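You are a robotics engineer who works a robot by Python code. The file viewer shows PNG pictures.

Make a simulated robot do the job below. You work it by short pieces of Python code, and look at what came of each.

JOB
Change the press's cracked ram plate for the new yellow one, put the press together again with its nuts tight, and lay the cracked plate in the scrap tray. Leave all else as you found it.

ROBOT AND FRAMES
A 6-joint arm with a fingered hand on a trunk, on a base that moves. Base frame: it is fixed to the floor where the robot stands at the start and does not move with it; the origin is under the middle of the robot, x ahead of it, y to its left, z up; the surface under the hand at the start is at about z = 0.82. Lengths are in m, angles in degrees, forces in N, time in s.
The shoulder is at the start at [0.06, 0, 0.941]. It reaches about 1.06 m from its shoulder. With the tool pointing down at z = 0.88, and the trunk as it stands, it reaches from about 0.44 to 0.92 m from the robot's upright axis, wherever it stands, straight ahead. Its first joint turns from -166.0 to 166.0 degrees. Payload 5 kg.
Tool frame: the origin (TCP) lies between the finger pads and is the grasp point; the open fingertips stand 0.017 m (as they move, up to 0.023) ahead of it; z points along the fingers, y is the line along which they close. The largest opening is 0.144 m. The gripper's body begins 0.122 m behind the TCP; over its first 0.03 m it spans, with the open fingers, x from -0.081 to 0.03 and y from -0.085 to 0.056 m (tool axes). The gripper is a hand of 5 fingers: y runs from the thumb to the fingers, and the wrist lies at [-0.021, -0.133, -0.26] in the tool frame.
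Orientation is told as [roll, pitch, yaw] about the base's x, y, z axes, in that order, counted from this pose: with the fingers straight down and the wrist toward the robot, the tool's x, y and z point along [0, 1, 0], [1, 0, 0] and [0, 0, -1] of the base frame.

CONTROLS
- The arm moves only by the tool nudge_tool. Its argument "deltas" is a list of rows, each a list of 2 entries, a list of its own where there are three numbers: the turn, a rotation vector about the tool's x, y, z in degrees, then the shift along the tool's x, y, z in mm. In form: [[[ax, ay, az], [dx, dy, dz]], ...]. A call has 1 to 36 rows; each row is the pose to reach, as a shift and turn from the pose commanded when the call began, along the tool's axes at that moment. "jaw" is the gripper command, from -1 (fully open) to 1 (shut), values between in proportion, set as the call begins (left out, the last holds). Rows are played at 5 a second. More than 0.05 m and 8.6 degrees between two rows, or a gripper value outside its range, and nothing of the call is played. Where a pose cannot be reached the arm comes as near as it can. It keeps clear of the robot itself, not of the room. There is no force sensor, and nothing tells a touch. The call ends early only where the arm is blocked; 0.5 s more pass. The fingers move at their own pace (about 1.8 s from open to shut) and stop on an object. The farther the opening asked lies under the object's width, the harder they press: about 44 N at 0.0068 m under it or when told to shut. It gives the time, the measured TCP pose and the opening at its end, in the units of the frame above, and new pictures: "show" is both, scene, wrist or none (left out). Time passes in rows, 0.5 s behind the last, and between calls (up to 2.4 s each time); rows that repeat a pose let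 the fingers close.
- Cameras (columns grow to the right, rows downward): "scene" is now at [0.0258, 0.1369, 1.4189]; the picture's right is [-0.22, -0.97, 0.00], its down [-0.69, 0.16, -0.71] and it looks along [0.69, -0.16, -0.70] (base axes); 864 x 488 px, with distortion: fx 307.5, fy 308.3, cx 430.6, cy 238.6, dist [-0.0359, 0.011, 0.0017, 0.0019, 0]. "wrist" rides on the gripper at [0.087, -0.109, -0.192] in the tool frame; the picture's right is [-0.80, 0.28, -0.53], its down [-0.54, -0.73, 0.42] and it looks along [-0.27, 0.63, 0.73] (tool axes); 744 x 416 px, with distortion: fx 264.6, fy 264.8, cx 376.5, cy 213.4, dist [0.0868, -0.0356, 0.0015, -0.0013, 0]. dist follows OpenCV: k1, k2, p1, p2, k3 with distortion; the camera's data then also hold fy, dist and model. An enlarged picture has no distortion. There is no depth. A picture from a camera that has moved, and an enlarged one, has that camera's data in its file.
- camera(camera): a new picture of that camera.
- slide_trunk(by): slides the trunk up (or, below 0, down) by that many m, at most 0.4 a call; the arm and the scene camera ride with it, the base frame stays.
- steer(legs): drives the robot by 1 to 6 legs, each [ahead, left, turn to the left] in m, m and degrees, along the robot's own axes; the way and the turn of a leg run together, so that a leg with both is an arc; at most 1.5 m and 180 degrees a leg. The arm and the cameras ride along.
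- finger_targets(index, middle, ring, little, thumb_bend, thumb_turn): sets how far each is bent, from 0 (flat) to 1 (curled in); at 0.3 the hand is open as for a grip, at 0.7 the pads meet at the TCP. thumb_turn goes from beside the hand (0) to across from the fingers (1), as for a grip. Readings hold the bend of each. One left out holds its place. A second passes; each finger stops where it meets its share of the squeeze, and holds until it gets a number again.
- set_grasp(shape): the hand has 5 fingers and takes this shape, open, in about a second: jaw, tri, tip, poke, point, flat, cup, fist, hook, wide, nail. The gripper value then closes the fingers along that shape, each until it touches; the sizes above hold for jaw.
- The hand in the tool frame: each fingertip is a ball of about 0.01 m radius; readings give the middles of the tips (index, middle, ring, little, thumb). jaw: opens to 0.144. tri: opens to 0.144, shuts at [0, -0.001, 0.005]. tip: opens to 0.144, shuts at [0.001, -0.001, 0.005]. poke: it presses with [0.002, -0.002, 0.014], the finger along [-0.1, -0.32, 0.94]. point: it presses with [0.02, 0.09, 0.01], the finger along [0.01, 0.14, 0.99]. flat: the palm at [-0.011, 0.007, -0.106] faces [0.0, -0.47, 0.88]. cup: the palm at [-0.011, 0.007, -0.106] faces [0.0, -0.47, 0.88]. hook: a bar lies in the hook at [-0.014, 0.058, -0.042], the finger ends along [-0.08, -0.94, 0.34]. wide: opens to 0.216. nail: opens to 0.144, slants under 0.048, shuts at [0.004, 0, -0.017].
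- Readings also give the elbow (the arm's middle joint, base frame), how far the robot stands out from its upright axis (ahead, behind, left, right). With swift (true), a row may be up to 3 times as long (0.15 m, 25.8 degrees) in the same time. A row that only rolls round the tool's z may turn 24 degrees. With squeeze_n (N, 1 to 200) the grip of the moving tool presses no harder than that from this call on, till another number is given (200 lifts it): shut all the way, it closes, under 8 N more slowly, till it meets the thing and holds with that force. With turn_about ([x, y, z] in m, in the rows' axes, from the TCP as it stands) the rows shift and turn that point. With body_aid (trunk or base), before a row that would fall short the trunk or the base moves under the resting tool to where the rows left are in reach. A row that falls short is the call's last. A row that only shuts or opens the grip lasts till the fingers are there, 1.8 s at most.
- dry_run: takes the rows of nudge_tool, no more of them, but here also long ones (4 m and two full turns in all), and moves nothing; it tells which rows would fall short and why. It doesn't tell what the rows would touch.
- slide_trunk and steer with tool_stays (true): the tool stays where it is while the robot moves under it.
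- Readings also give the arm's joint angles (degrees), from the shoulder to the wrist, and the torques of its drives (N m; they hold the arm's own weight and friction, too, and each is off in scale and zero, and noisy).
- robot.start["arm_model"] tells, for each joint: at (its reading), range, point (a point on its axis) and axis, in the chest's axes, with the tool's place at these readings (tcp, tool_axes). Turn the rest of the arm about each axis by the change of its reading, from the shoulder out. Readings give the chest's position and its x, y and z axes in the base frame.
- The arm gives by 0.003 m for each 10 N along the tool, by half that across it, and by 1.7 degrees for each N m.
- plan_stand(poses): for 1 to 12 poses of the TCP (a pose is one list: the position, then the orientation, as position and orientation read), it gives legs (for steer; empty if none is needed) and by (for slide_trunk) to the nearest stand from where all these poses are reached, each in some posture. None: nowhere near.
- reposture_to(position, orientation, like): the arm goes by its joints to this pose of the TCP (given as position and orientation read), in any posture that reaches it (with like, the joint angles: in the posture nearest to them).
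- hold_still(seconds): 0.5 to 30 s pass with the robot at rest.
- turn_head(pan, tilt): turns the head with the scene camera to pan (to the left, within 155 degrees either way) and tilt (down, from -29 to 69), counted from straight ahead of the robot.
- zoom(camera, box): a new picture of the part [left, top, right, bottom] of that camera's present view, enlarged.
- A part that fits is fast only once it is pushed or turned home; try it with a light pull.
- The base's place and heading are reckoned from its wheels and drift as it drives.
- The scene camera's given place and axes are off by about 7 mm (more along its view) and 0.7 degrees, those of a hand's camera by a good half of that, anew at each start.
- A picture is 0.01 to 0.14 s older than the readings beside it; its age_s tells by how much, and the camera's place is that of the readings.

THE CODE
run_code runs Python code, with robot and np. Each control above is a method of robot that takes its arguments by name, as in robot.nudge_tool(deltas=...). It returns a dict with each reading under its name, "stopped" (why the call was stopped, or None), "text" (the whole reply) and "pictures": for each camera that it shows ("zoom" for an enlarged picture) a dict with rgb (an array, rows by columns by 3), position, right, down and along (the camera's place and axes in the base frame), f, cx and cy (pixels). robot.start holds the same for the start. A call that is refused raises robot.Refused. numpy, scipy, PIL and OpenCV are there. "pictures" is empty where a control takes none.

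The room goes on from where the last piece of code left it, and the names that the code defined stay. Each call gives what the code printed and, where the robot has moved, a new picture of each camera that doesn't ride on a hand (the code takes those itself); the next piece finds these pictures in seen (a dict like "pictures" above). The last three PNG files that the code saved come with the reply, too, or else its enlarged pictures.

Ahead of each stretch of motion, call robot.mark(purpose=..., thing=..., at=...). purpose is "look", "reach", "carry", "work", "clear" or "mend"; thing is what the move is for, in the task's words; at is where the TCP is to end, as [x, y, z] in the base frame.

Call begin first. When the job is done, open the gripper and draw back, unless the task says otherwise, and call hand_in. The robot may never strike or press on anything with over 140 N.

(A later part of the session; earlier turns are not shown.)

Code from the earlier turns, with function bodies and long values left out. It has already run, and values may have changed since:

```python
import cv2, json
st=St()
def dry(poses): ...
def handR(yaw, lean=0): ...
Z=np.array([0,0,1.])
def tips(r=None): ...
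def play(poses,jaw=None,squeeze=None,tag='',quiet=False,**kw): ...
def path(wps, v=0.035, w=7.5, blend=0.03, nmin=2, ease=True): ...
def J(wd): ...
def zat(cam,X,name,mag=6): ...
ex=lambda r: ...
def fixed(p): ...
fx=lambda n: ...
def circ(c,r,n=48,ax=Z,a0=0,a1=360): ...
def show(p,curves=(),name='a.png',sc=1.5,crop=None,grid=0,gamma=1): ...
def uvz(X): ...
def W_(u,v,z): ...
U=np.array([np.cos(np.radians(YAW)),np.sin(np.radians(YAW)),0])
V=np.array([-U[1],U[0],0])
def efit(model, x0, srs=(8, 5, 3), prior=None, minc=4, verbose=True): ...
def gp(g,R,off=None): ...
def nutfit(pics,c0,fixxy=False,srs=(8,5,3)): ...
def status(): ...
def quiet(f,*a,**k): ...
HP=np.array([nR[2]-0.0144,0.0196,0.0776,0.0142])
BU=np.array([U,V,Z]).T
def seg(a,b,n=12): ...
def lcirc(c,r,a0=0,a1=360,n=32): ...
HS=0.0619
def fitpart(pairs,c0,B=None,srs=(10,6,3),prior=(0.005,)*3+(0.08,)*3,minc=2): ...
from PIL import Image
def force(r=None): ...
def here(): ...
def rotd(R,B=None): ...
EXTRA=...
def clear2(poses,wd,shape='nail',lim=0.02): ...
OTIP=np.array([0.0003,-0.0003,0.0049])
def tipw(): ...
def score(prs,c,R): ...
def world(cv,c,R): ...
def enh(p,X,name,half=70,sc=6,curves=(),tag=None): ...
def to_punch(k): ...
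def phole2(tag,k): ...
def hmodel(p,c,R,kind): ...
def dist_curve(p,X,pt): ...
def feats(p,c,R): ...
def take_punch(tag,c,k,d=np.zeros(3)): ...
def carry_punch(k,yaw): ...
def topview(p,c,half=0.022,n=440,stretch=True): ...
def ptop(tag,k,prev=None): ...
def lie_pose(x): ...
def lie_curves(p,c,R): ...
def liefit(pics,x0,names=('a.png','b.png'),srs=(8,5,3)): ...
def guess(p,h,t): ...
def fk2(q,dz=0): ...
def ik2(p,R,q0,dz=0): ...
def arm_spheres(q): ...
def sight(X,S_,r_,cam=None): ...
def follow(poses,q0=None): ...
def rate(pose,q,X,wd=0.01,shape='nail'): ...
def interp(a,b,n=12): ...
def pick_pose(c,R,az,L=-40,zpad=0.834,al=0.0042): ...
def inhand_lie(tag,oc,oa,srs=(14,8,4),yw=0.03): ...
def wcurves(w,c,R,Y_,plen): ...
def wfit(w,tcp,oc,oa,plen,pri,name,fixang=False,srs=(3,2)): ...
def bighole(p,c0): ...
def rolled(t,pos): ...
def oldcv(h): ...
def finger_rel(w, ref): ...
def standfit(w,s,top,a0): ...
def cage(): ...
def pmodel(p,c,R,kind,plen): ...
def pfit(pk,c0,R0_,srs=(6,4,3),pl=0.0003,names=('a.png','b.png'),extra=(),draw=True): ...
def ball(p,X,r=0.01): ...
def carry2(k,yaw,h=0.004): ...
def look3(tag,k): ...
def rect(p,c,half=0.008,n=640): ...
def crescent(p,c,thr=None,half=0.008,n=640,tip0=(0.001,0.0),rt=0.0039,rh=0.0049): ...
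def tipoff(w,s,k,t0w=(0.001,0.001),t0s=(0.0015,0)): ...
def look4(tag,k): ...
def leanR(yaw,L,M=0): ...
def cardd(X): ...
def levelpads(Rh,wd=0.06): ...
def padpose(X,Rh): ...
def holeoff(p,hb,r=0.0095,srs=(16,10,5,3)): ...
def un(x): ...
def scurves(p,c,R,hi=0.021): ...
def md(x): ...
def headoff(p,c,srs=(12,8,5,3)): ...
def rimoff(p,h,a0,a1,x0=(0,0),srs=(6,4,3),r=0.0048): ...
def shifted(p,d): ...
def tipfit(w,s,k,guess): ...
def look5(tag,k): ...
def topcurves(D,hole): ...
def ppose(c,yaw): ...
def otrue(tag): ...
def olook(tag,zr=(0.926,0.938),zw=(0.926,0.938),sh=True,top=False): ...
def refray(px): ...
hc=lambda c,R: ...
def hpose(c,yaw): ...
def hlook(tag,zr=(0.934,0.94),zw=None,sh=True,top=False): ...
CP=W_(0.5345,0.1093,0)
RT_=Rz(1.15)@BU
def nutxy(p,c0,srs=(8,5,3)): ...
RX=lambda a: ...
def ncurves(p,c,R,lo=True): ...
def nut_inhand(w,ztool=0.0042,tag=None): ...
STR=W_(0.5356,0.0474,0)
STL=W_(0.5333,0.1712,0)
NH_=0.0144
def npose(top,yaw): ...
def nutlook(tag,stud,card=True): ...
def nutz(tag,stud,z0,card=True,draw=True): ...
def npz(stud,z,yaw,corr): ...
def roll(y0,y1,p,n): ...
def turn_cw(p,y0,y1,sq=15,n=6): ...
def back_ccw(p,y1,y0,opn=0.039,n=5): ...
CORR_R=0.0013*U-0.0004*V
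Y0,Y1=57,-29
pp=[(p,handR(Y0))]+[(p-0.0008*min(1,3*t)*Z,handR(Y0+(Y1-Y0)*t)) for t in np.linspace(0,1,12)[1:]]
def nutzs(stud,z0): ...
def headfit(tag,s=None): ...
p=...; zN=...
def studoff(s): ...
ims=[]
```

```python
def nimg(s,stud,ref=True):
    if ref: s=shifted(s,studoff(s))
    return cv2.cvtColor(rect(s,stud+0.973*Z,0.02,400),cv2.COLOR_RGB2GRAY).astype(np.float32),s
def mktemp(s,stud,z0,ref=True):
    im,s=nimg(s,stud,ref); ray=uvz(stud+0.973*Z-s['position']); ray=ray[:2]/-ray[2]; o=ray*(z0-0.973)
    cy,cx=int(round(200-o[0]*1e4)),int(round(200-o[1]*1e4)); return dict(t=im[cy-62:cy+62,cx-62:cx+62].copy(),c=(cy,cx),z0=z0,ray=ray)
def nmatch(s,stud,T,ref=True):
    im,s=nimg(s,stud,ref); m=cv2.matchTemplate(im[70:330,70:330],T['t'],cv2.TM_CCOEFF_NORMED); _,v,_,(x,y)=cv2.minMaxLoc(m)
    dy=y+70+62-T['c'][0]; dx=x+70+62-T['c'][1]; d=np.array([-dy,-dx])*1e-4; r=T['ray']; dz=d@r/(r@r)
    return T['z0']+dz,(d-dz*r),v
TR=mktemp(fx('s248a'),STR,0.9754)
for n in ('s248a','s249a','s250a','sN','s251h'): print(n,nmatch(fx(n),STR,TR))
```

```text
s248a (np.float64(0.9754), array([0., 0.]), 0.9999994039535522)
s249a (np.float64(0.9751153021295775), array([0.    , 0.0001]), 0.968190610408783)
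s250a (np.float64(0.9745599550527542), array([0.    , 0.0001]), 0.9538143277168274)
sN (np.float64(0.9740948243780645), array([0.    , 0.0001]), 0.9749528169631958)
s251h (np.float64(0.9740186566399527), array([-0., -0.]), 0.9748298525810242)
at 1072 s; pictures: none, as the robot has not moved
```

```python
zN=0.9740; CORR_R=0.0017*U-0.0005*V
def run_strokes(stud,T,zN,corr,Y0,Y1,n,sq=15,zstop=0.9707,ref=True,depth=0.0032,zmin=0.9675):
    global sN_
    for i in range(n):
        turn_cw(st.p.copy(),Y0,Y1,sq=sq)
        if st.bad: break
        p=npz(stud,max(zN-0.0003-depth,zmin),Y0,corr)[0]
        back_ccw(p,Y1,Y0)
        if st.bad: break
        sN_=fixed(zat('scene',(stud+CP)/2+0.965*Z if ref else stud+0.97*Z,'sN',6)); z1,lat,v=nmatch(sN_,stud,T,ref); print('stroke',i,'nut z %.4f  dz %.2f  lat %s q %.2f'%(z1,(z1-zN)*1000,(lat*1000).round(1),v))
        stop=z1>zN-0.00008 or z1<zstop or v<0.7; zN=z1
        if stop: break
    return zN
zN=run_strokes(STR,TR,zN,CORR_R,Y0,Y1,8)
```

```text
turn: t 1076 err [-0.9  2.2  0.8] yaw -29.4 w 0.0253 tips [[1.1, 20.9, 5.0], [0.0, -19.5, 2.9]] F uvz [ 5.5  2.5 -0.2] M [ 0.03 -0.05  0.12]
  back: t 1079 err [-0.6  1.5 -0.8] w 0.0395 F uvz [ 0.9  0.1 -1.2] M [-0.08  0.12 -0.04]
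stroke 0 nut z 0.9736  dz -0.36  lat [0. 0.] q 0.94
  turn: t 1082 err [-1.7  0.2  1.5] yaw -29.3 w 0.0213 tips [[0.5, 18.1, 5.2], [-0.7, -19.5, 3.2]] F uvz [ 0.1 -0.9  1.2] M [0.08 0.03 0.09]
  back: t 1086 err [-2.7 -0.6 -0.3] w 0.0383 F uvz [ 0.1  0.4 -1.8] M [-0.13 -0.07 -0.14]
stroke 1 nut z 0.9734  dz -0.28  lat [0.  0.1] q 0.96
  turn: t 1089 err [-0.1  2.5 -0. ] yaw -29.3 w 0.0206 tips [[1.1, 17.6, 5.8], [2.2, -17.8, 3.2]] F uvz [ 6.9  5.3 -1.2] M [-0.    0.01  0.07]
  back: t 1092 err [-1.6  0.9  0.7] w 0.0385 F uvz [-0.3  0.2 -1.7] M [-0.13 -0.13 -0.08]
stroke 2 nut z 0.9731  dz -0.27  lat [0. 0.] q 0.96
  turn: t 1095 err [-1.3  1.1  0.1] yaw -29.6 w 0.0209 tips [[2.1, 18.0, 5.6], [-1.8, -19.1, 2.9]] F uvz [-0.6  2.   2.8] M [-0.07  0.01  0.06]
  back: t 1098 err [-2.   0.6  1. ] w 0.0393 F uvz [ 0.   0.5 -1.4] M [-0.19 -0.1  -0.08]
stroke 3 nut z 0.9728  dz -0.27  lat [-0. -0.] q 0.97
  turn: t 1101 err [0.7 1.3 2. ] yaw -29.2 w 0.0223 tips [[1.9, 17.8, 5.5], [2.0, -19.4, 3.1]] F uvz [7.  6.3 1.8] M [0.26 0.18 0.19]
  back: t 1105 err [-2.  -0.3  0.7] w 0.0393 F uvz [-1.   0.3  0.4] M [-0.22  0.07 -0.09]
stroke 4 nut z 0.9726  dz -0.21  lat [0.  0.1] q 0.96
  turn: t 1108 err [-2.1  0.2  1.1] yaw -29.4 w 0.0233 tips [[1.4, 19.7, 5.0], [0.6, -19.8, 2.8]] F uvz [-2.2  0.9 -0.7] M [-0.01  0.01  0.01]
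  back: t 1111 err [-1.6  0.1  0.5] w 0.0379 F uvz [ 0.9  0.7 -2.3] M [-0.1  -0.02 -0.04]
stroke 5 nut z 0.9723  dz -0.27  lat [0.  0.1] q 0.96
  turn: t 1114 err [-1.8 -2.2 -0.1] yaw -28.9 w 0.0174 tips [[1.4, 17.2, 5.8], [-4.4, -19.3, 3.1]] F uvz [-4.3 -6.1  3.7] M [-0.02  0.02  0.07]
  back: t 1118 err [-2.4 -1.2  0.1] w 0.039 F uvz [ 0.4  0.8 -2. ] M [-0.18 -0.08 -0.07]
stroke 6 nut z 0.9721  dz -0.28  lat [0.  0.1] q 0.90
  turn: t 1121 err [-2.3  0.1  2.2] yaw -29.2 w 0.0244 tips [[0.7, 19.0, 3.8], [-0.6, -17.9, 3.3]] F uvz [-3.4  1.9  3. ] M [-0.13 -0.06  0.  ]
  back: t 1124 err [-1.9  0.  -1.7] w 0.0406 F uvz [ 0.1  0.5 -1.9] M [-0.16 -0.09 -0.05]
stroke 7 nut z 0.9718  dz -0.26  lat [-0. -0.] q 0.97
at 1124 s; pictures: scene, sN.png
```

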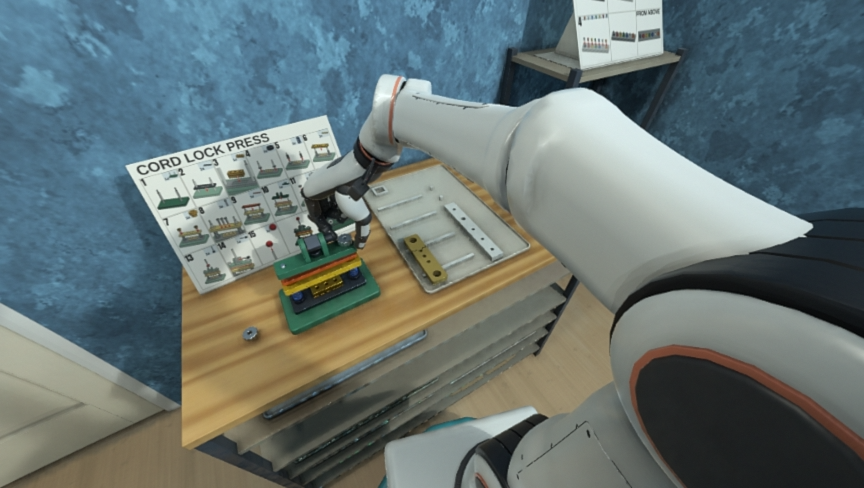

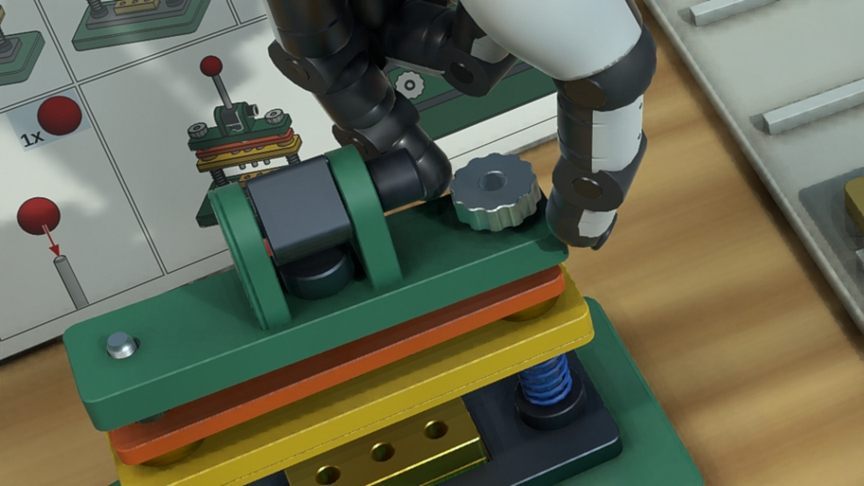

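```python
zN=run_strokes(STR,TR,zN,CORR_R,Y0,Y1,6,zstop=0.9702,zmin=0.9678)
s=fixed(zat('scene',CP+0.946*Z,'s252a',6)); show(s,hc(CP+0.9561*Z,RT_),'a.png',sc=1.4,gamma=0.7)
```

```text
turn: t 1127 err [-3.6 -1.9  1.1] yaw -29.3 w 0.0156 tips [[1.3, 18.2, 5.7], [-3.6, -16.8, 2.3]] F uvz [-7.2 -7.4  4. ] M [-0.04 -0.22 -0.01]
  back: t 1130 err [-1.3  0.3 -0.6] w 0.0387 F uvz [ 0.   0.7 -1.8] M [-0.2  -0.15 -0.12]
stroke 0 nut z 0.9719  dz 0.08  lat [0.  0.1] q 0.96
at 1130 s; pictures: scene, sN.png, s252a.png, a.png
```

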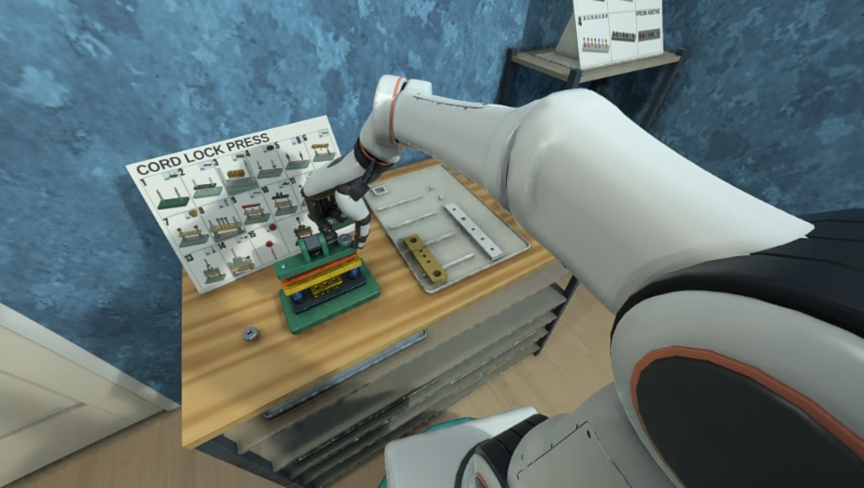

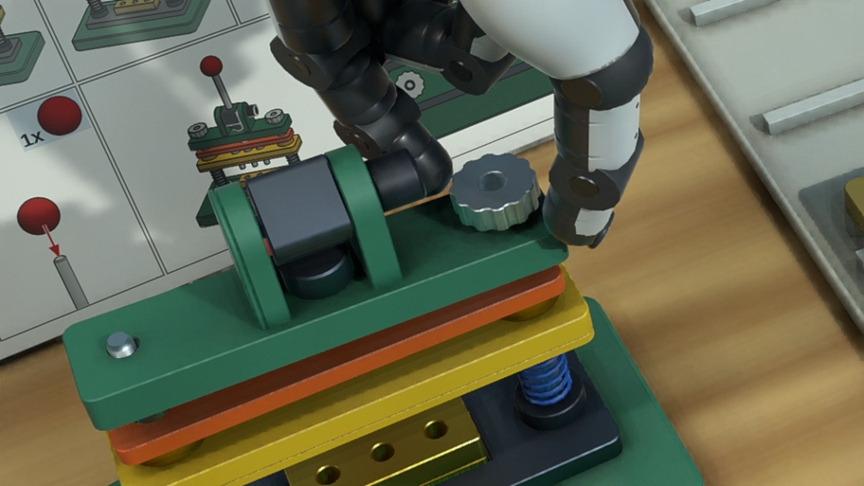

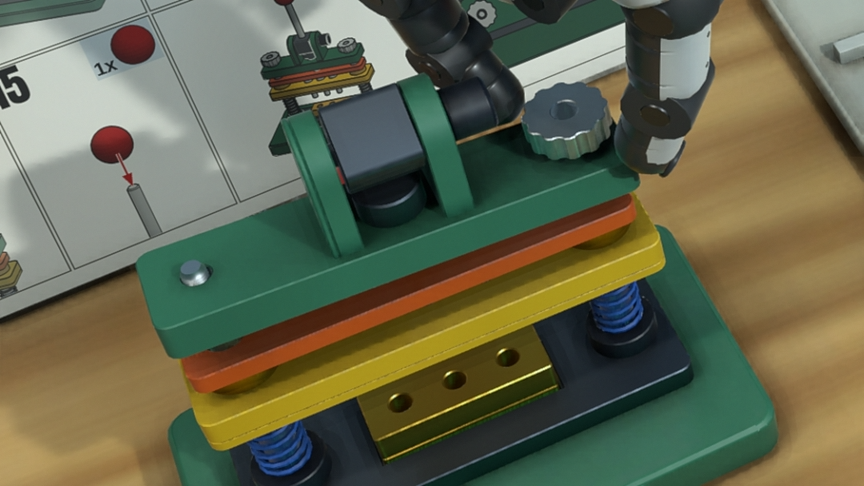

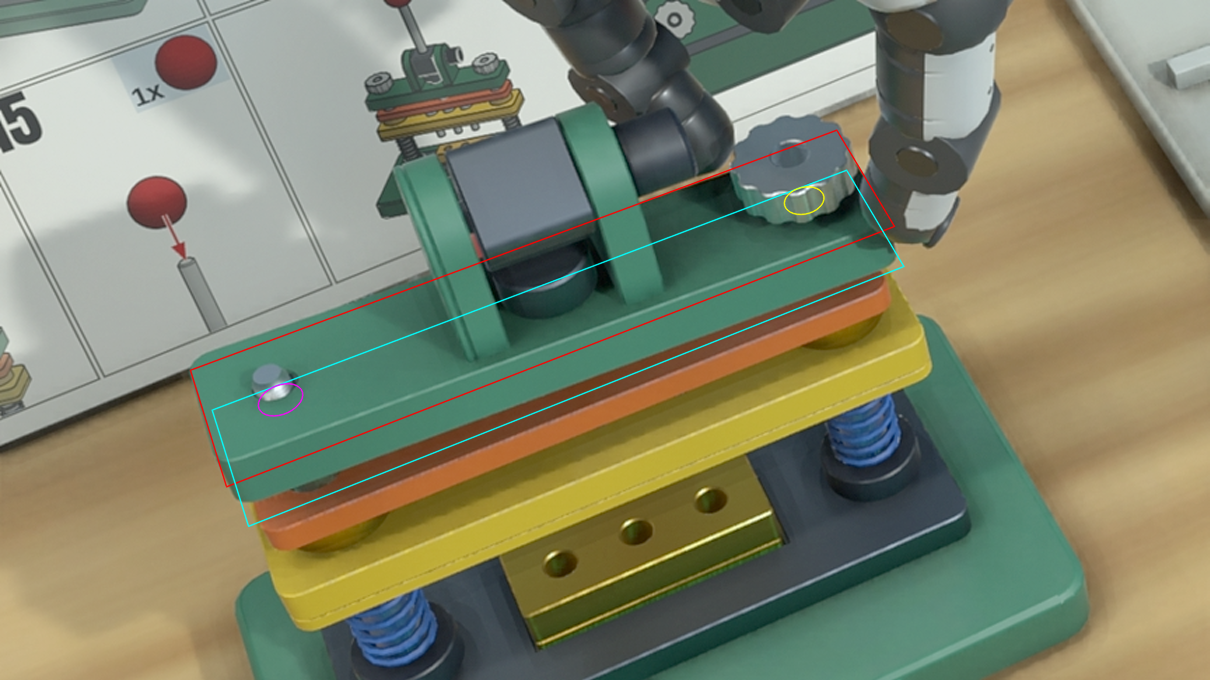

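```python
EXTRA['nutR']=('cap',[0.5356,0.0474,0.966],[0.5356,0.0474,0.9661],0.0155)
NL_=W_(0.5179,0.2808,0.8345)
def npick(top,yaw,z): p,Rt=gp(np.r_[top[:2],z],handR(yaw)@RX(-2.0),OTIP); return (p+0.0012*U+0.0003*V,Rt)
poseN=npick(NL_,50,0.8330)
robot.mark(purpose='reach',thing='left nut',at=[float(x) for x in poseN[0]])
ps=path([(st.p+0.055*Z,st.R),(W_(0.52,0.15,1.045),handR(54)),(W_(0.516,0.284,1.0),poseN[1]),(poseN[0]+0.05*Z,poseN[1]),poseN],v=0.03,w=6,blend=0.02)
print(len(ps),clear2(ps[2:],0.039,'tip',0.03)); print(dry(ps)[:60])
r=play(ps); st.tp,st.tR=st.mp.copy(),st.mR.copy(); print(status(),tipw(),force())
w=fixed(zat('wrist',NL_,'w253a',4)); cN=nutxy(w,NL_,srs=(14,8,5,3)); print('nut',uvz(cN),'pads mid',uvz(st.mp+st.mR@OTIP)); enh(w,NL_,'a.png',half=130,sc=3.5,curves=[circ(cN,0.00475),circ(cN,0.0143)])
s=fixed(zat('scene',CP+0.946*Z,'s253a',6)); show(s,hc(CP+0.9561*Z,RT_),'b.png',sc=1.4,gamma=0.7)
```

```text
18 {'stack': (26, 15), 'base': (28, 15), 'table': (1, 15), 'studL': (22, 15), 'head': (13, 15), 'ears': (14, 0), 'pin': (20, 0)}
every row is in reach
fingertips at the last pose, as now be
t 1134.4 pos [0.4157, 0.421, 0.8383] ori [-0.2, -1.8, 49.7] w 0.0389 | err mm [1.2 0.5 0.4] deg [-0.28 -0.02 -0.31] stopped: None
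t 1134 err [1.2 0.5 0.4] w 0.0389 tips [[0.0, 29.9, 7.0], [-0.5, -30.5, 4.5]] [[546.0, 297.3, 832.2], [495.4, 264.2, 832.8]] F uvz [-1.3  0.2  4.5] M [ 0.03 -0.16 -0.1 ]
fit: n 42 med|res| 0.5
nut [0.5178 0.2814 0.8345] pads mid [0.5203 0.2812 0.8334]
at 1134 s; pictures: scene, a.png, s253a.png, b.png
```

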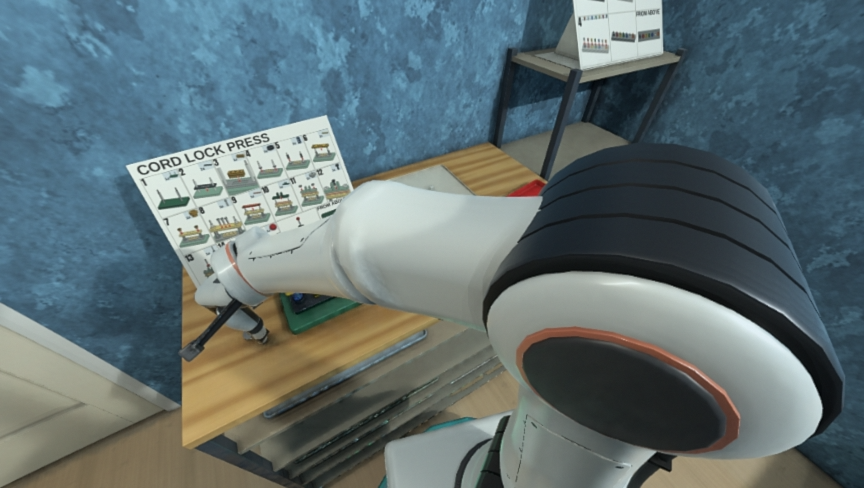

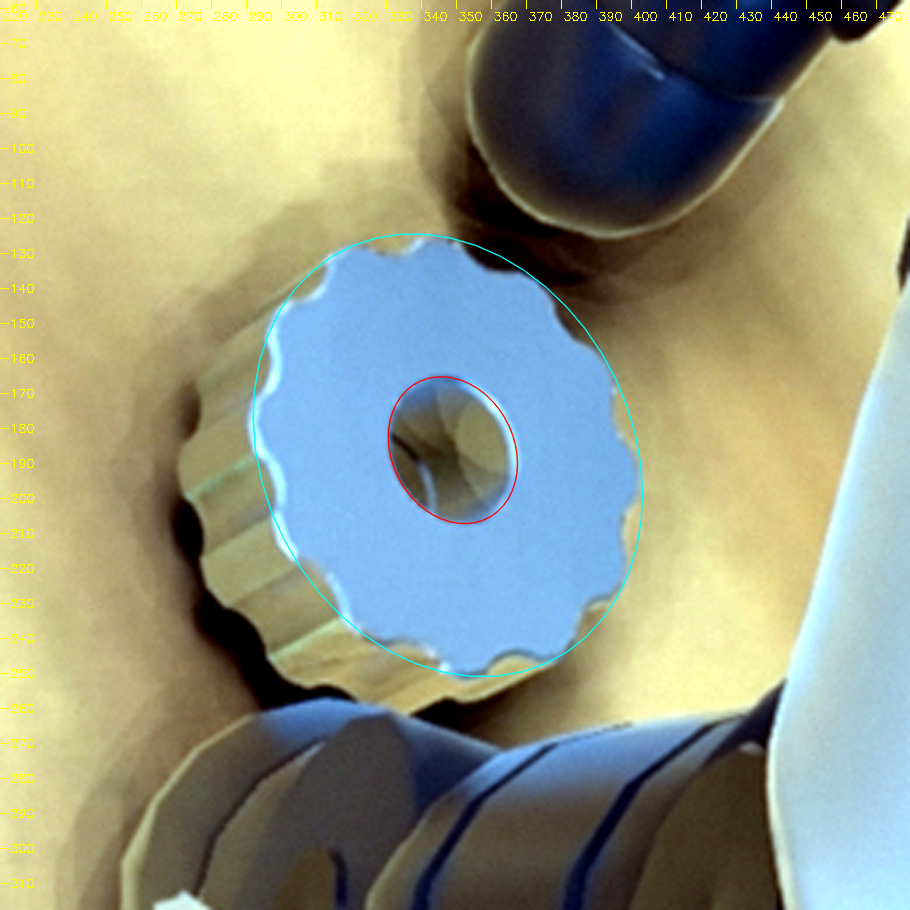

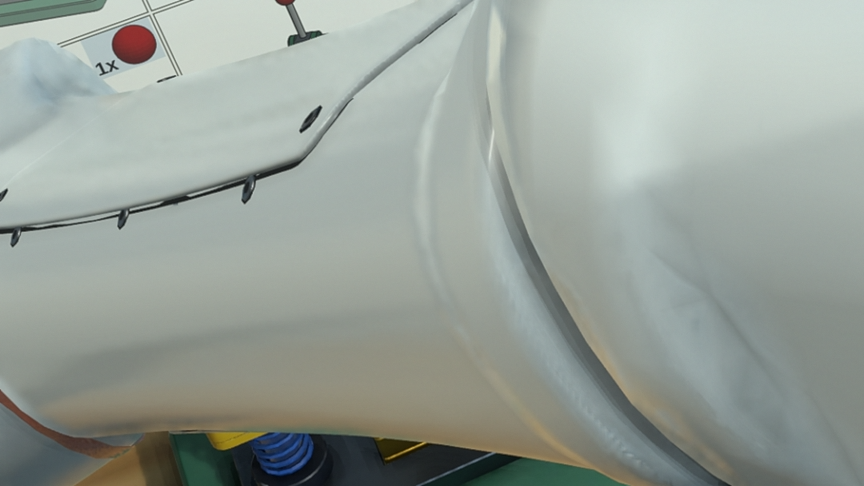

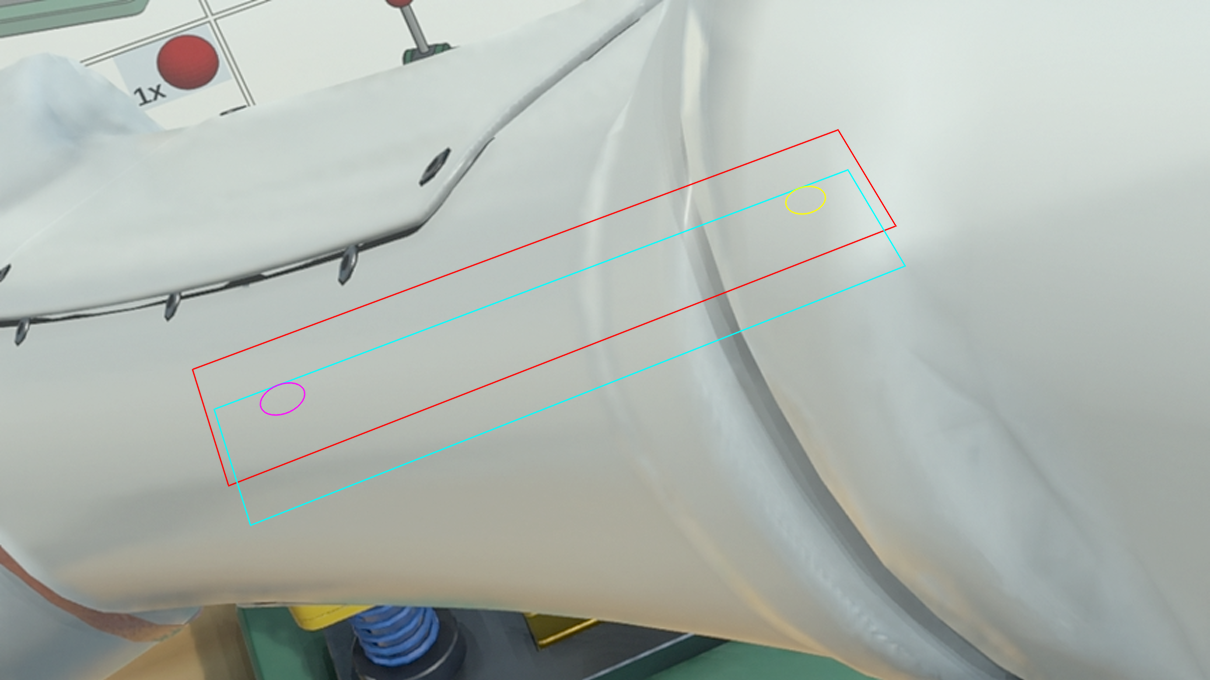

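```python
r=play([(st.p-0.0022*U+0.0002*V+0.0004*Z,st.R)]*2,quiet=True); st.tp,st.tR=st.mp.copy(),st.mR.copy(); print(status(),tipw(),force())
r=play([here()]*2,jaw=1,squeeze=8,quiet=True); st.tp,st.tR=st.mp.copy(),st.mR.copy(); print(status(),tipw(),force())
robot.mark(purpose='carry',thing='left nut',at=[float(x) for x in STL+0.979*Z])
st.oc=st.mR.T@(cN-st.mp); st.oR=st.mR.T@BU; print(st.oc)
r=play([(st.p+z*Z,st.R) for z in (0.003,0.009,0.018)],quiet=True); st.tp,st.tR=st.mp.copy(),st.mR.copy(); print(status(),tipw(),force())
w=fixed(zat('wrist',st.mp+st.mR@st.oc,'w254a',4)); o=nut_inhand(w,st.oc[2]); print(o); cw=st.tp+st.tR@o
enh(w,cw,'a.png',half=130,sc=3.5,curves=world([lcirc([0,0,0],0.00475),lcirc([0,0,0],0.0143),lcirc([0,0,-0.0095],0.0143)],cw,st.tR@st.oR))
for yw in (-28,0,30,45,52,57,62,67):
    po=npz(STL,0.973,yw,0*Z); out=follow(interp(here(),po,6)); print(yw,rate(po,out[-1][0],STL+0.975*Z,0.039,'tip'))
```

```text
t 1135 err [ 1.4  0.3 -1.2] w 0.0399 tips [[0.0, 29.9, 7.0], [-1.4, -30.2, 3.3]] [[543.9, 297.2, 831.0], [494.1, 263.5, 832.9]] F uvz [ 1.7 -1.2  3.4] M [-0.07 -0.05 -0.02]
t 1137 err [0.6 0.3 0.4] w 0.0260 tips [[1.2, 19.8, 4.6], [-0.9, -25.4, 3.8]] [[534.0, 292.9, 834.7], [497.0, 266.8, 834.2]] F uvz [-1.2 -1.1  3.3] M [-0.05 -0.   -0.03]
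[ 0.0002 -0.      0.0042]
t 1138 err [-1.8 -2.2 -2.9] w 0.0259 tips [[1.2, 19.8, 4.6], [-0.2, -24.8, 3.5]] [[531.0, 291.2, 849.5], [494.1, 266.1, 849.1]] F uvz [ 0.6  0.5 -3.3] M [ 0.05 -0.34 -0.15]
[-0.0001 -0.001   0.0042]
-28 ('q', [-53.0, 1.0, 102.0, -64.0, 88.0, 65.0], 'arm', {}, 'sight arm -13 hand 15', {'studL': (16, 0), 'head': (4, 0), 'ears': (0, 0), 'knobdown': (12, 0)})
0 ('q', [-48.0, -8.0, 111.0, -51.0, 64.0, 45.0], 'arm', {}, 'sight arm -3 hand 5', {'studL': (16, 0), 'head': (5, 0), 'ears': (16, 0)})
30 ('q', [-38.0, -11.0, 115.0, -20.0, 47.0, 1.0], 'arm', {}, 'sight arm 33 hand -14', {'studL': (16, 0), 'head': (5, 0), 'ears': (17, 0)})
45 ('q', [-33.0, -10.0, 114.0, -2.0, 47.0, -30.0], 'arm', {}, 'sight arm 54 hand -4', {'studL': (16, 0), 'head': (4, 0), 'ears': (16, 0)})
52 ('q', [-31.0, -9.0, 113.0, 5.0, 50.0, -44.0], 'arm', {}, 'sight arm 63 hand 2', {'studL': (16, 0), 'head': (4, 0), 'ears': (12, 0)})
57 ('q', [-30.0, -8.0, 112.0, 9.0, 53.0, -53.0], 'arm', {}, 'sight arm 65 hand 7', {'studL': (16, 0), 'head': (3, 0), 'ears': (8, 0)})
62 ('q', [-28.0, -7.0, 110.0, 12.0, 56.0, -62.0], 'arm', {}, 'sight arm 67 hand 12', {'studL': (16, 0), 'head': (3, 0), 'ears': (5, 0)})
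67 ('q', [-27.0, -5.0, 109.0, 14.0, 59.0, -70.0], 'arm', {}, 'sight arm 69 hand 14', {'studL': (16, 0), 'head': (3, 0), 'ears': (1, 0)})
at 1138 s; pictures: scene, w254a.png, a.png
```

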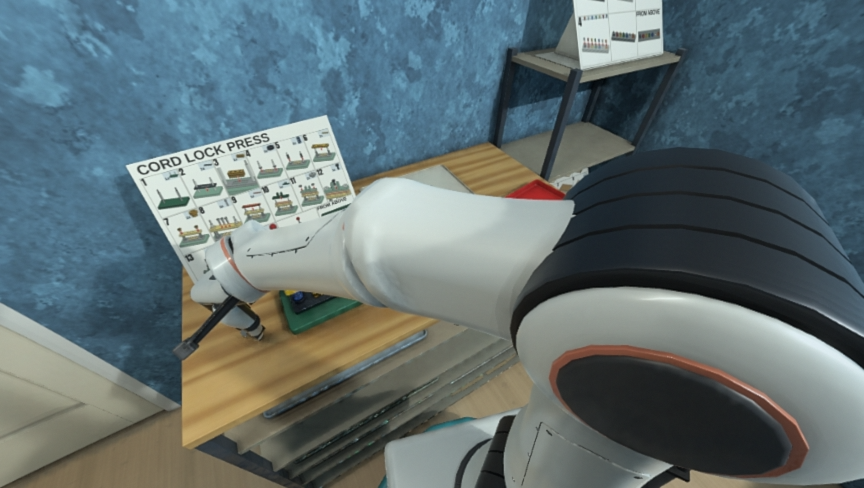

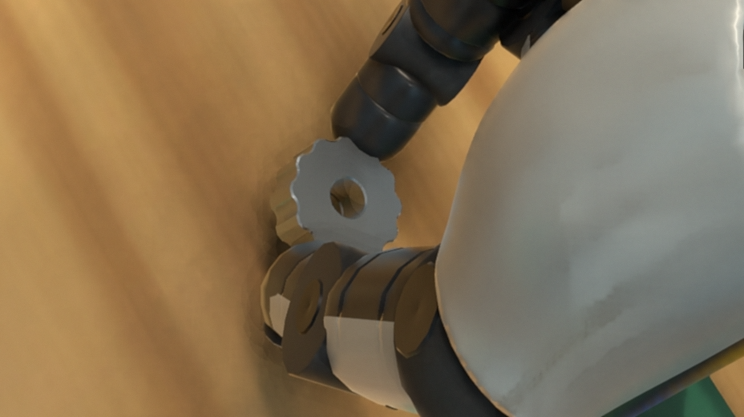

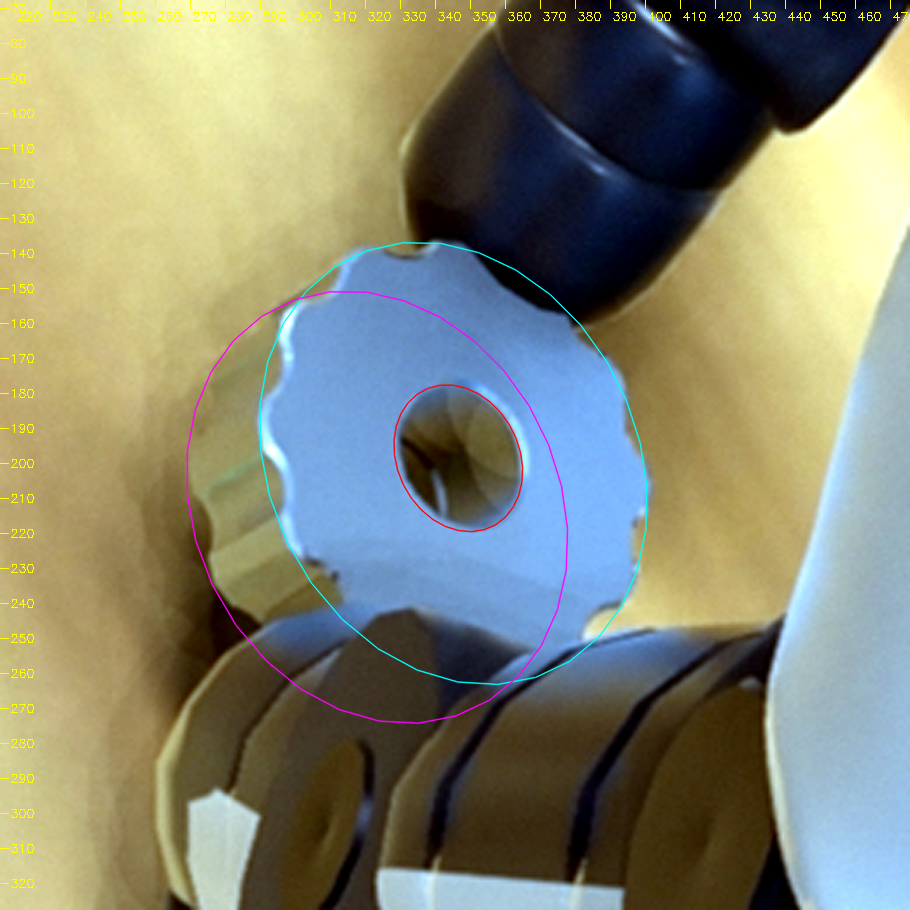

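```python
import inspect
print(st.p, st.mp, uvz(st.mp), st.oc, o if 'o' in globals() else None)
```

```text
[0.4124 0.42   0.8563] [0.4106 0.4178 0.8534] [0.5148 0.2795 0.8534] [ 0.0002 -0.      0.0042] [-0.0001 -0.001   0.0042]
at 1138 s; pictures: none, as the robot has not moved
```

```python
st.oc=np.array(o)
top=STL+(0.965+NH_+0.003)*Z+0.0012*U
pH=npose(top,56)
print(uvz(pH[0]), uvz(st.p))
up=(st.p+0.10*Z+0.0*U, st.R)
mid=(np.r_[(st.p[:2]*0.55+pH[0][:2]*0.45),1.0], npose(top,53)[1])
over=(pH[0]+0.018*Z,pH[1])
ps=path([(st.p+0.11*Z,st.R),(np.r_[st.p[:2]*0.8+pH[0][:2]*0.2,1.005],npose(top,52)[1]),(pH[0]+0.022*Z,pH[1]),pH],v=0.028,blend=0.03)
print(len(ps)); 
for p,R in ps: print(uvz(p).round(4))
print(clear2(ps,0.0286,'tip',0.03))
print(dry(ps))
```

```text
[0.5351 0.1718 0.9866] [0.5172 0.2811 0.8563]
12
[0.5172 0.2811 0.8652]
[0.5172 0.2811 0.8828]
[0.5172 0.2811 0.9094]
[0.5172 0.2811 0.9359]
[0.5177 0.2779 0.9615]
[0.5191 0.2691 0.9851]
[0.522  0.2516 1.    ]
[0.5258 0.2286 1.0063]
[0.5301 0.2024 1.0074]
[0.5335 0.1816 1.0029]
[0.5351 0.1718 0.9955]
[0.5351 0.1718 0.9866]
{'table': (28, 0), 'studL': (15, 11), 'head': (11, 11), 'ears': (7, 11)}
every row is in reach
fingertips at the last pose, as now bent (base frame): [[0.47, 0.338, 0.981], [0.467, 0.309, 1.07], [0.485, 0.293, 1.079], [0.497, 0.282, 1.086], [0.446, 0.3, 0.981]]
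at 1138 s; pictures: scene
```

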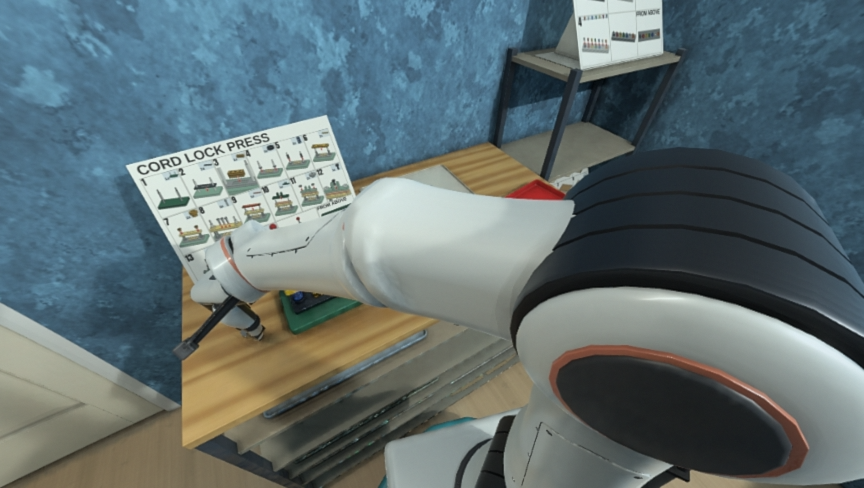

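```python
robot.mark(purpose="carry",thing="left nut",at=[float(x) for x in pH[0]])
play(ps); print(status(),force())
cw,cs,c,w,s=nutlook('255',STL)
```

```text
t 1140.7 pos [0.46, 0.321, 0.9886] ori [-0.1, -1.8, 56.0] w 0.0252 | err mm [-1.5  0.2  2. ] deg [-0.22  0.03 -0.  ] stopped: None
t 1141 err [-1.5  0.2  2. ] w 0.0252 tips [[1.2, 19.8, 4.6], [-0.2, -24.8, 3.5]] F uvz [ 0.1 -0.7 -0.2] M [0.04 0.07 0.06]
true-cmd uvz mm [-2.  -0.8  0.7] z 0.9873
 nut top - stud: wrist [ -1.2  -0.7 983.1] scene [ -1.2  -0.1 983.1] both [ -1.3  -0.6 983.3] in tool [ 0.3 -1.3  4.2]
at 1141 s; pictures: scene, s255a.png, a.png, b.png
```

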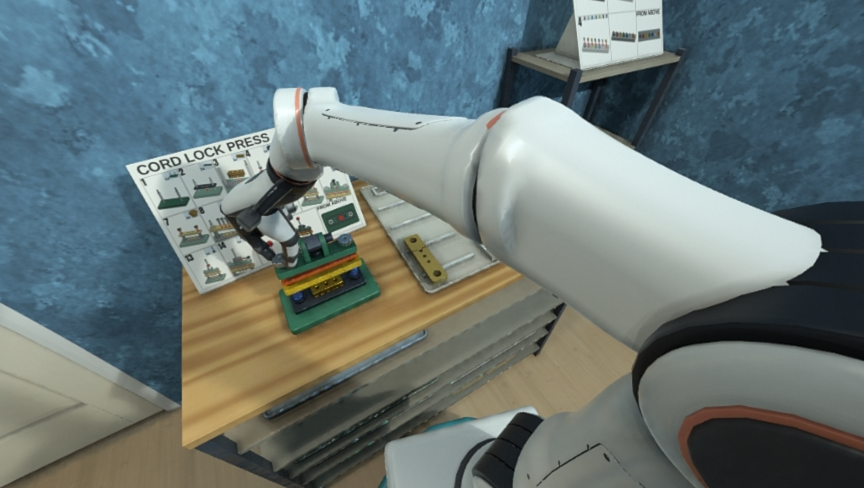

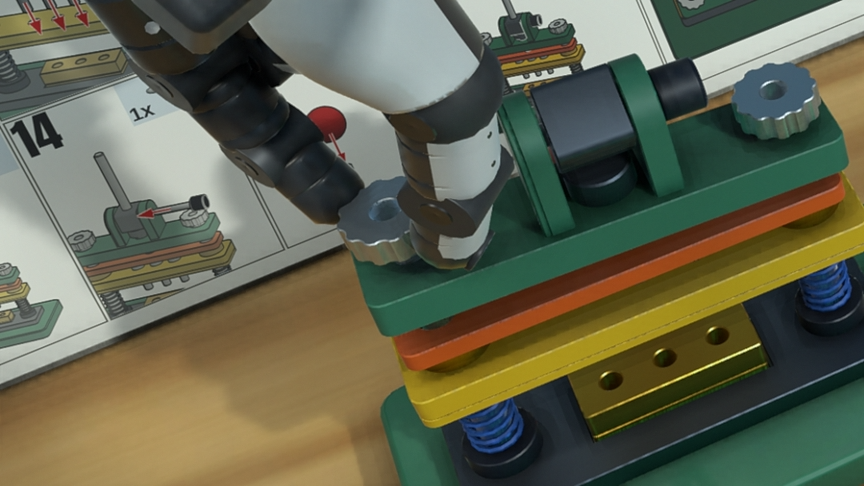

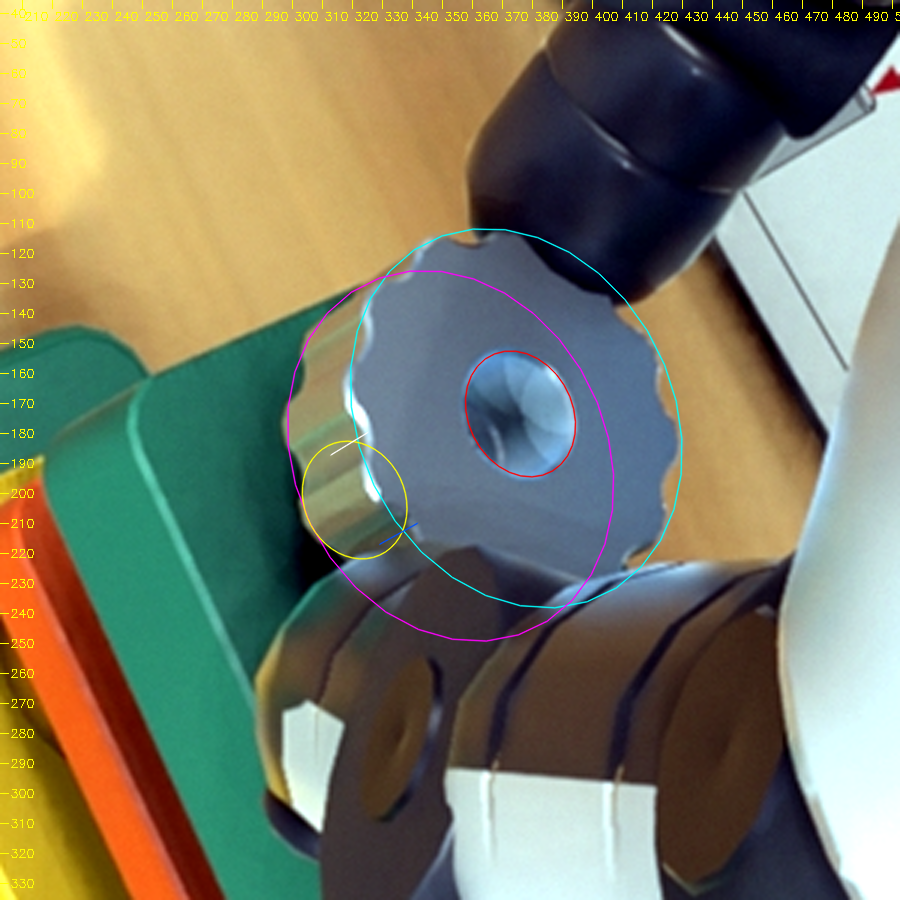

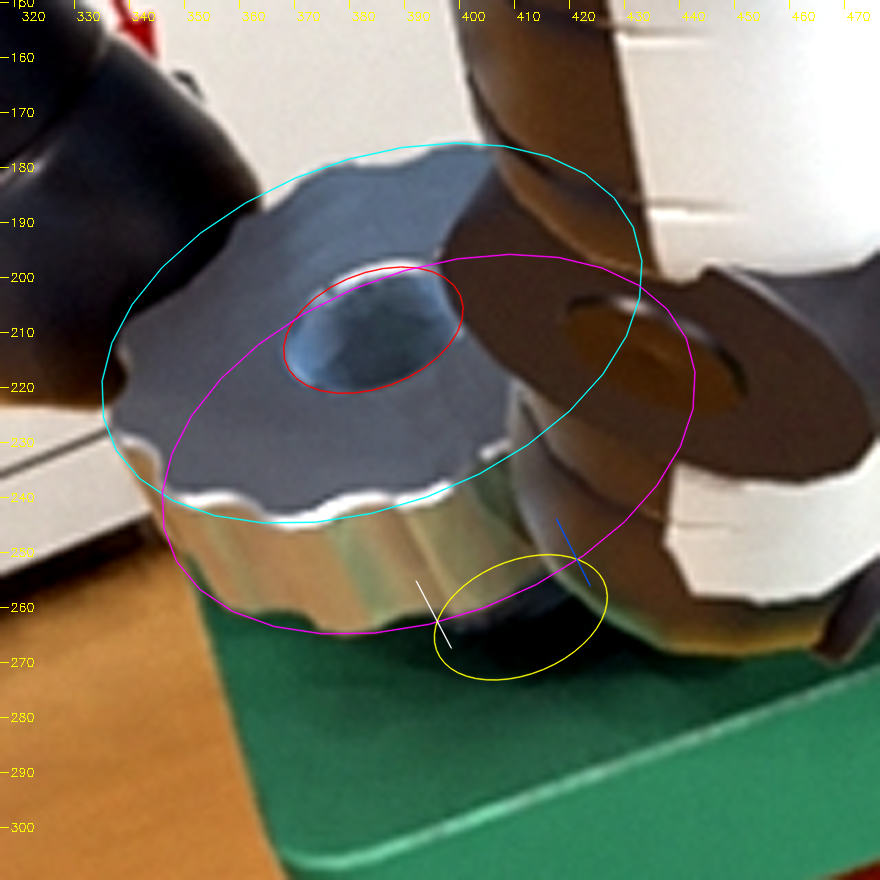

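```python
p=st.p+0.0012*U+0.0005*V-0.0028*Z
play([(st.p+0.0012*U+0.0005*V-0.001*Z,st.R),(p,st.R)],quiet=True); print(status(),force())
cw,cs,c,w,s=nutlook('256',STL)
```

```text
t 1142 err [-1.1 -1.4 -0.4] w 0.0252 tips [[1.2, 19.8, 4.6], [-0.2, -24.8, 3.5]] F uvz [-0.3 -0.9 -1.2] M [ 0.09 -0.13 -0.01]
true-cmd uvz mm [-2.1 -1.8 -0.6] z 0.9832
 nut top - stud: wrist [ -0.1  -1.2 979. ] scene [  0.2  -0.5 979. ] both [ -1.4  -1.1 980.7] in tool [ 0.3 -1.3  4.2]
at 1142 s; pictures: scene, s256a.png, a.png, b.png
```

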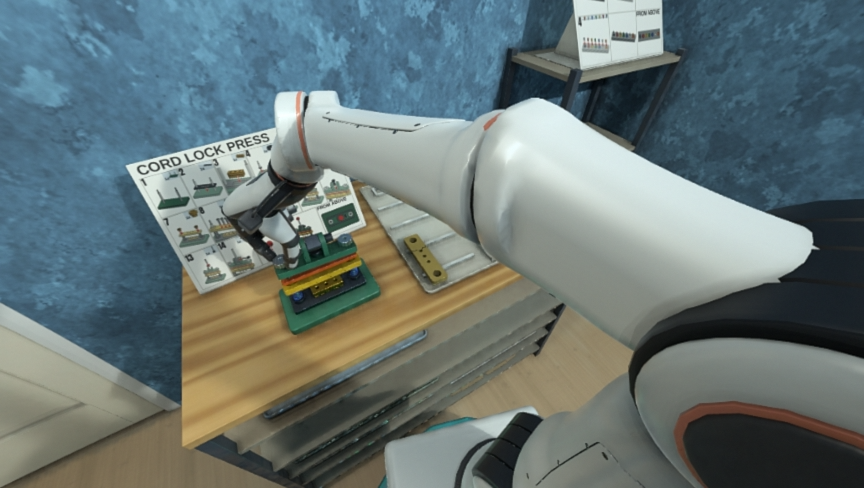

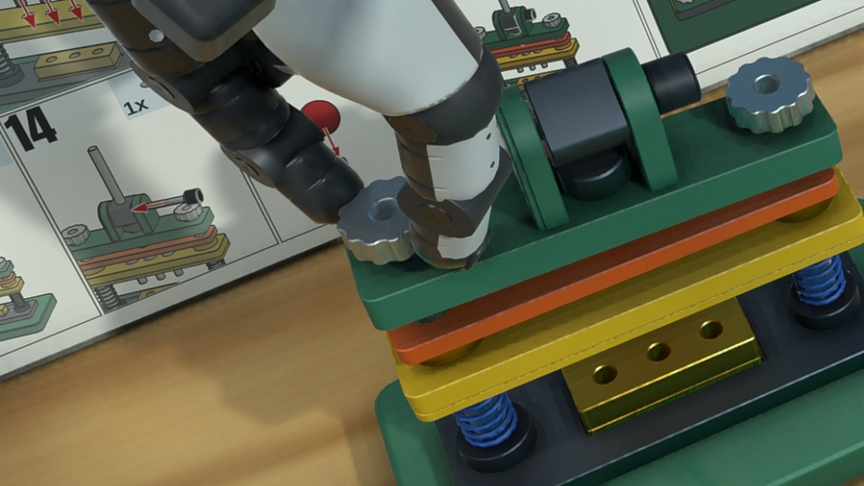

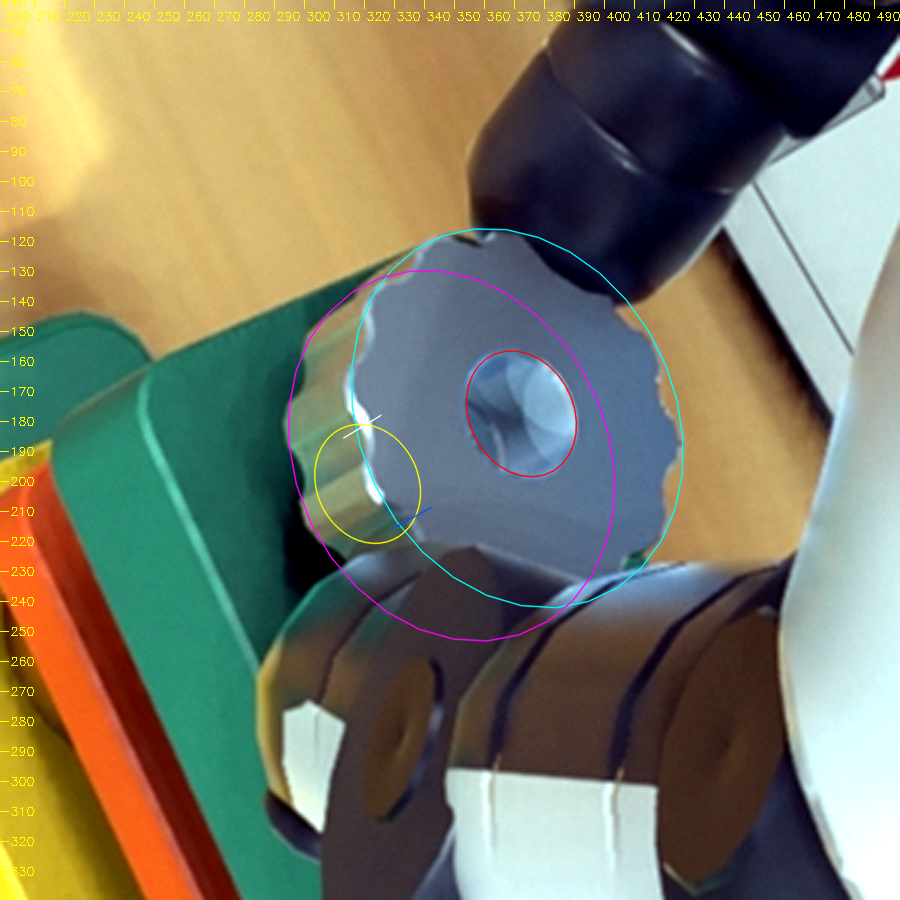

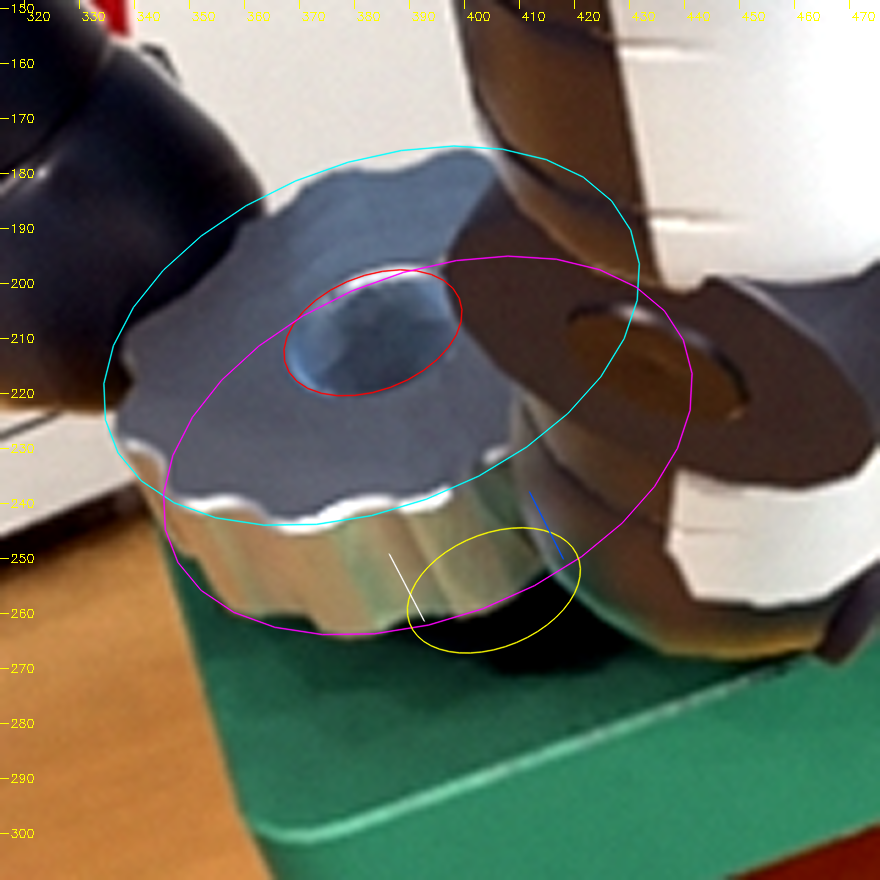

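```python
p=st.p+0.0008*V
play([(p,st.R),(p-0.0015*Z,st.R),(p-0.003*Z,st.R)],quiet=True); print(status(),force())
cw,cs,c,w,s=nutlook('257',STL)
```

```text
t 1143 err [-0.4 -0.8 -0.2] w 0.0252 tips [[0.4, 19.4, 5.5], [-0.1, -23.1, 3.6]] F uvz [ 0.9 -1.8 -0.5] M [-0.14  0.13 -0.11]
true-cmd uvz mm [-1.4 -0.8 -0.9] z 0.98
 nut top - stud: wrist [  0.7   0.6 975.7] scene [  1.    1.1 975.7] both [ -0.4   0.6 977.2] in tool [ 0.2 -1.2  4.2]
at 1143 s; pictures: scene, s257a.png, a.png, b.png
```

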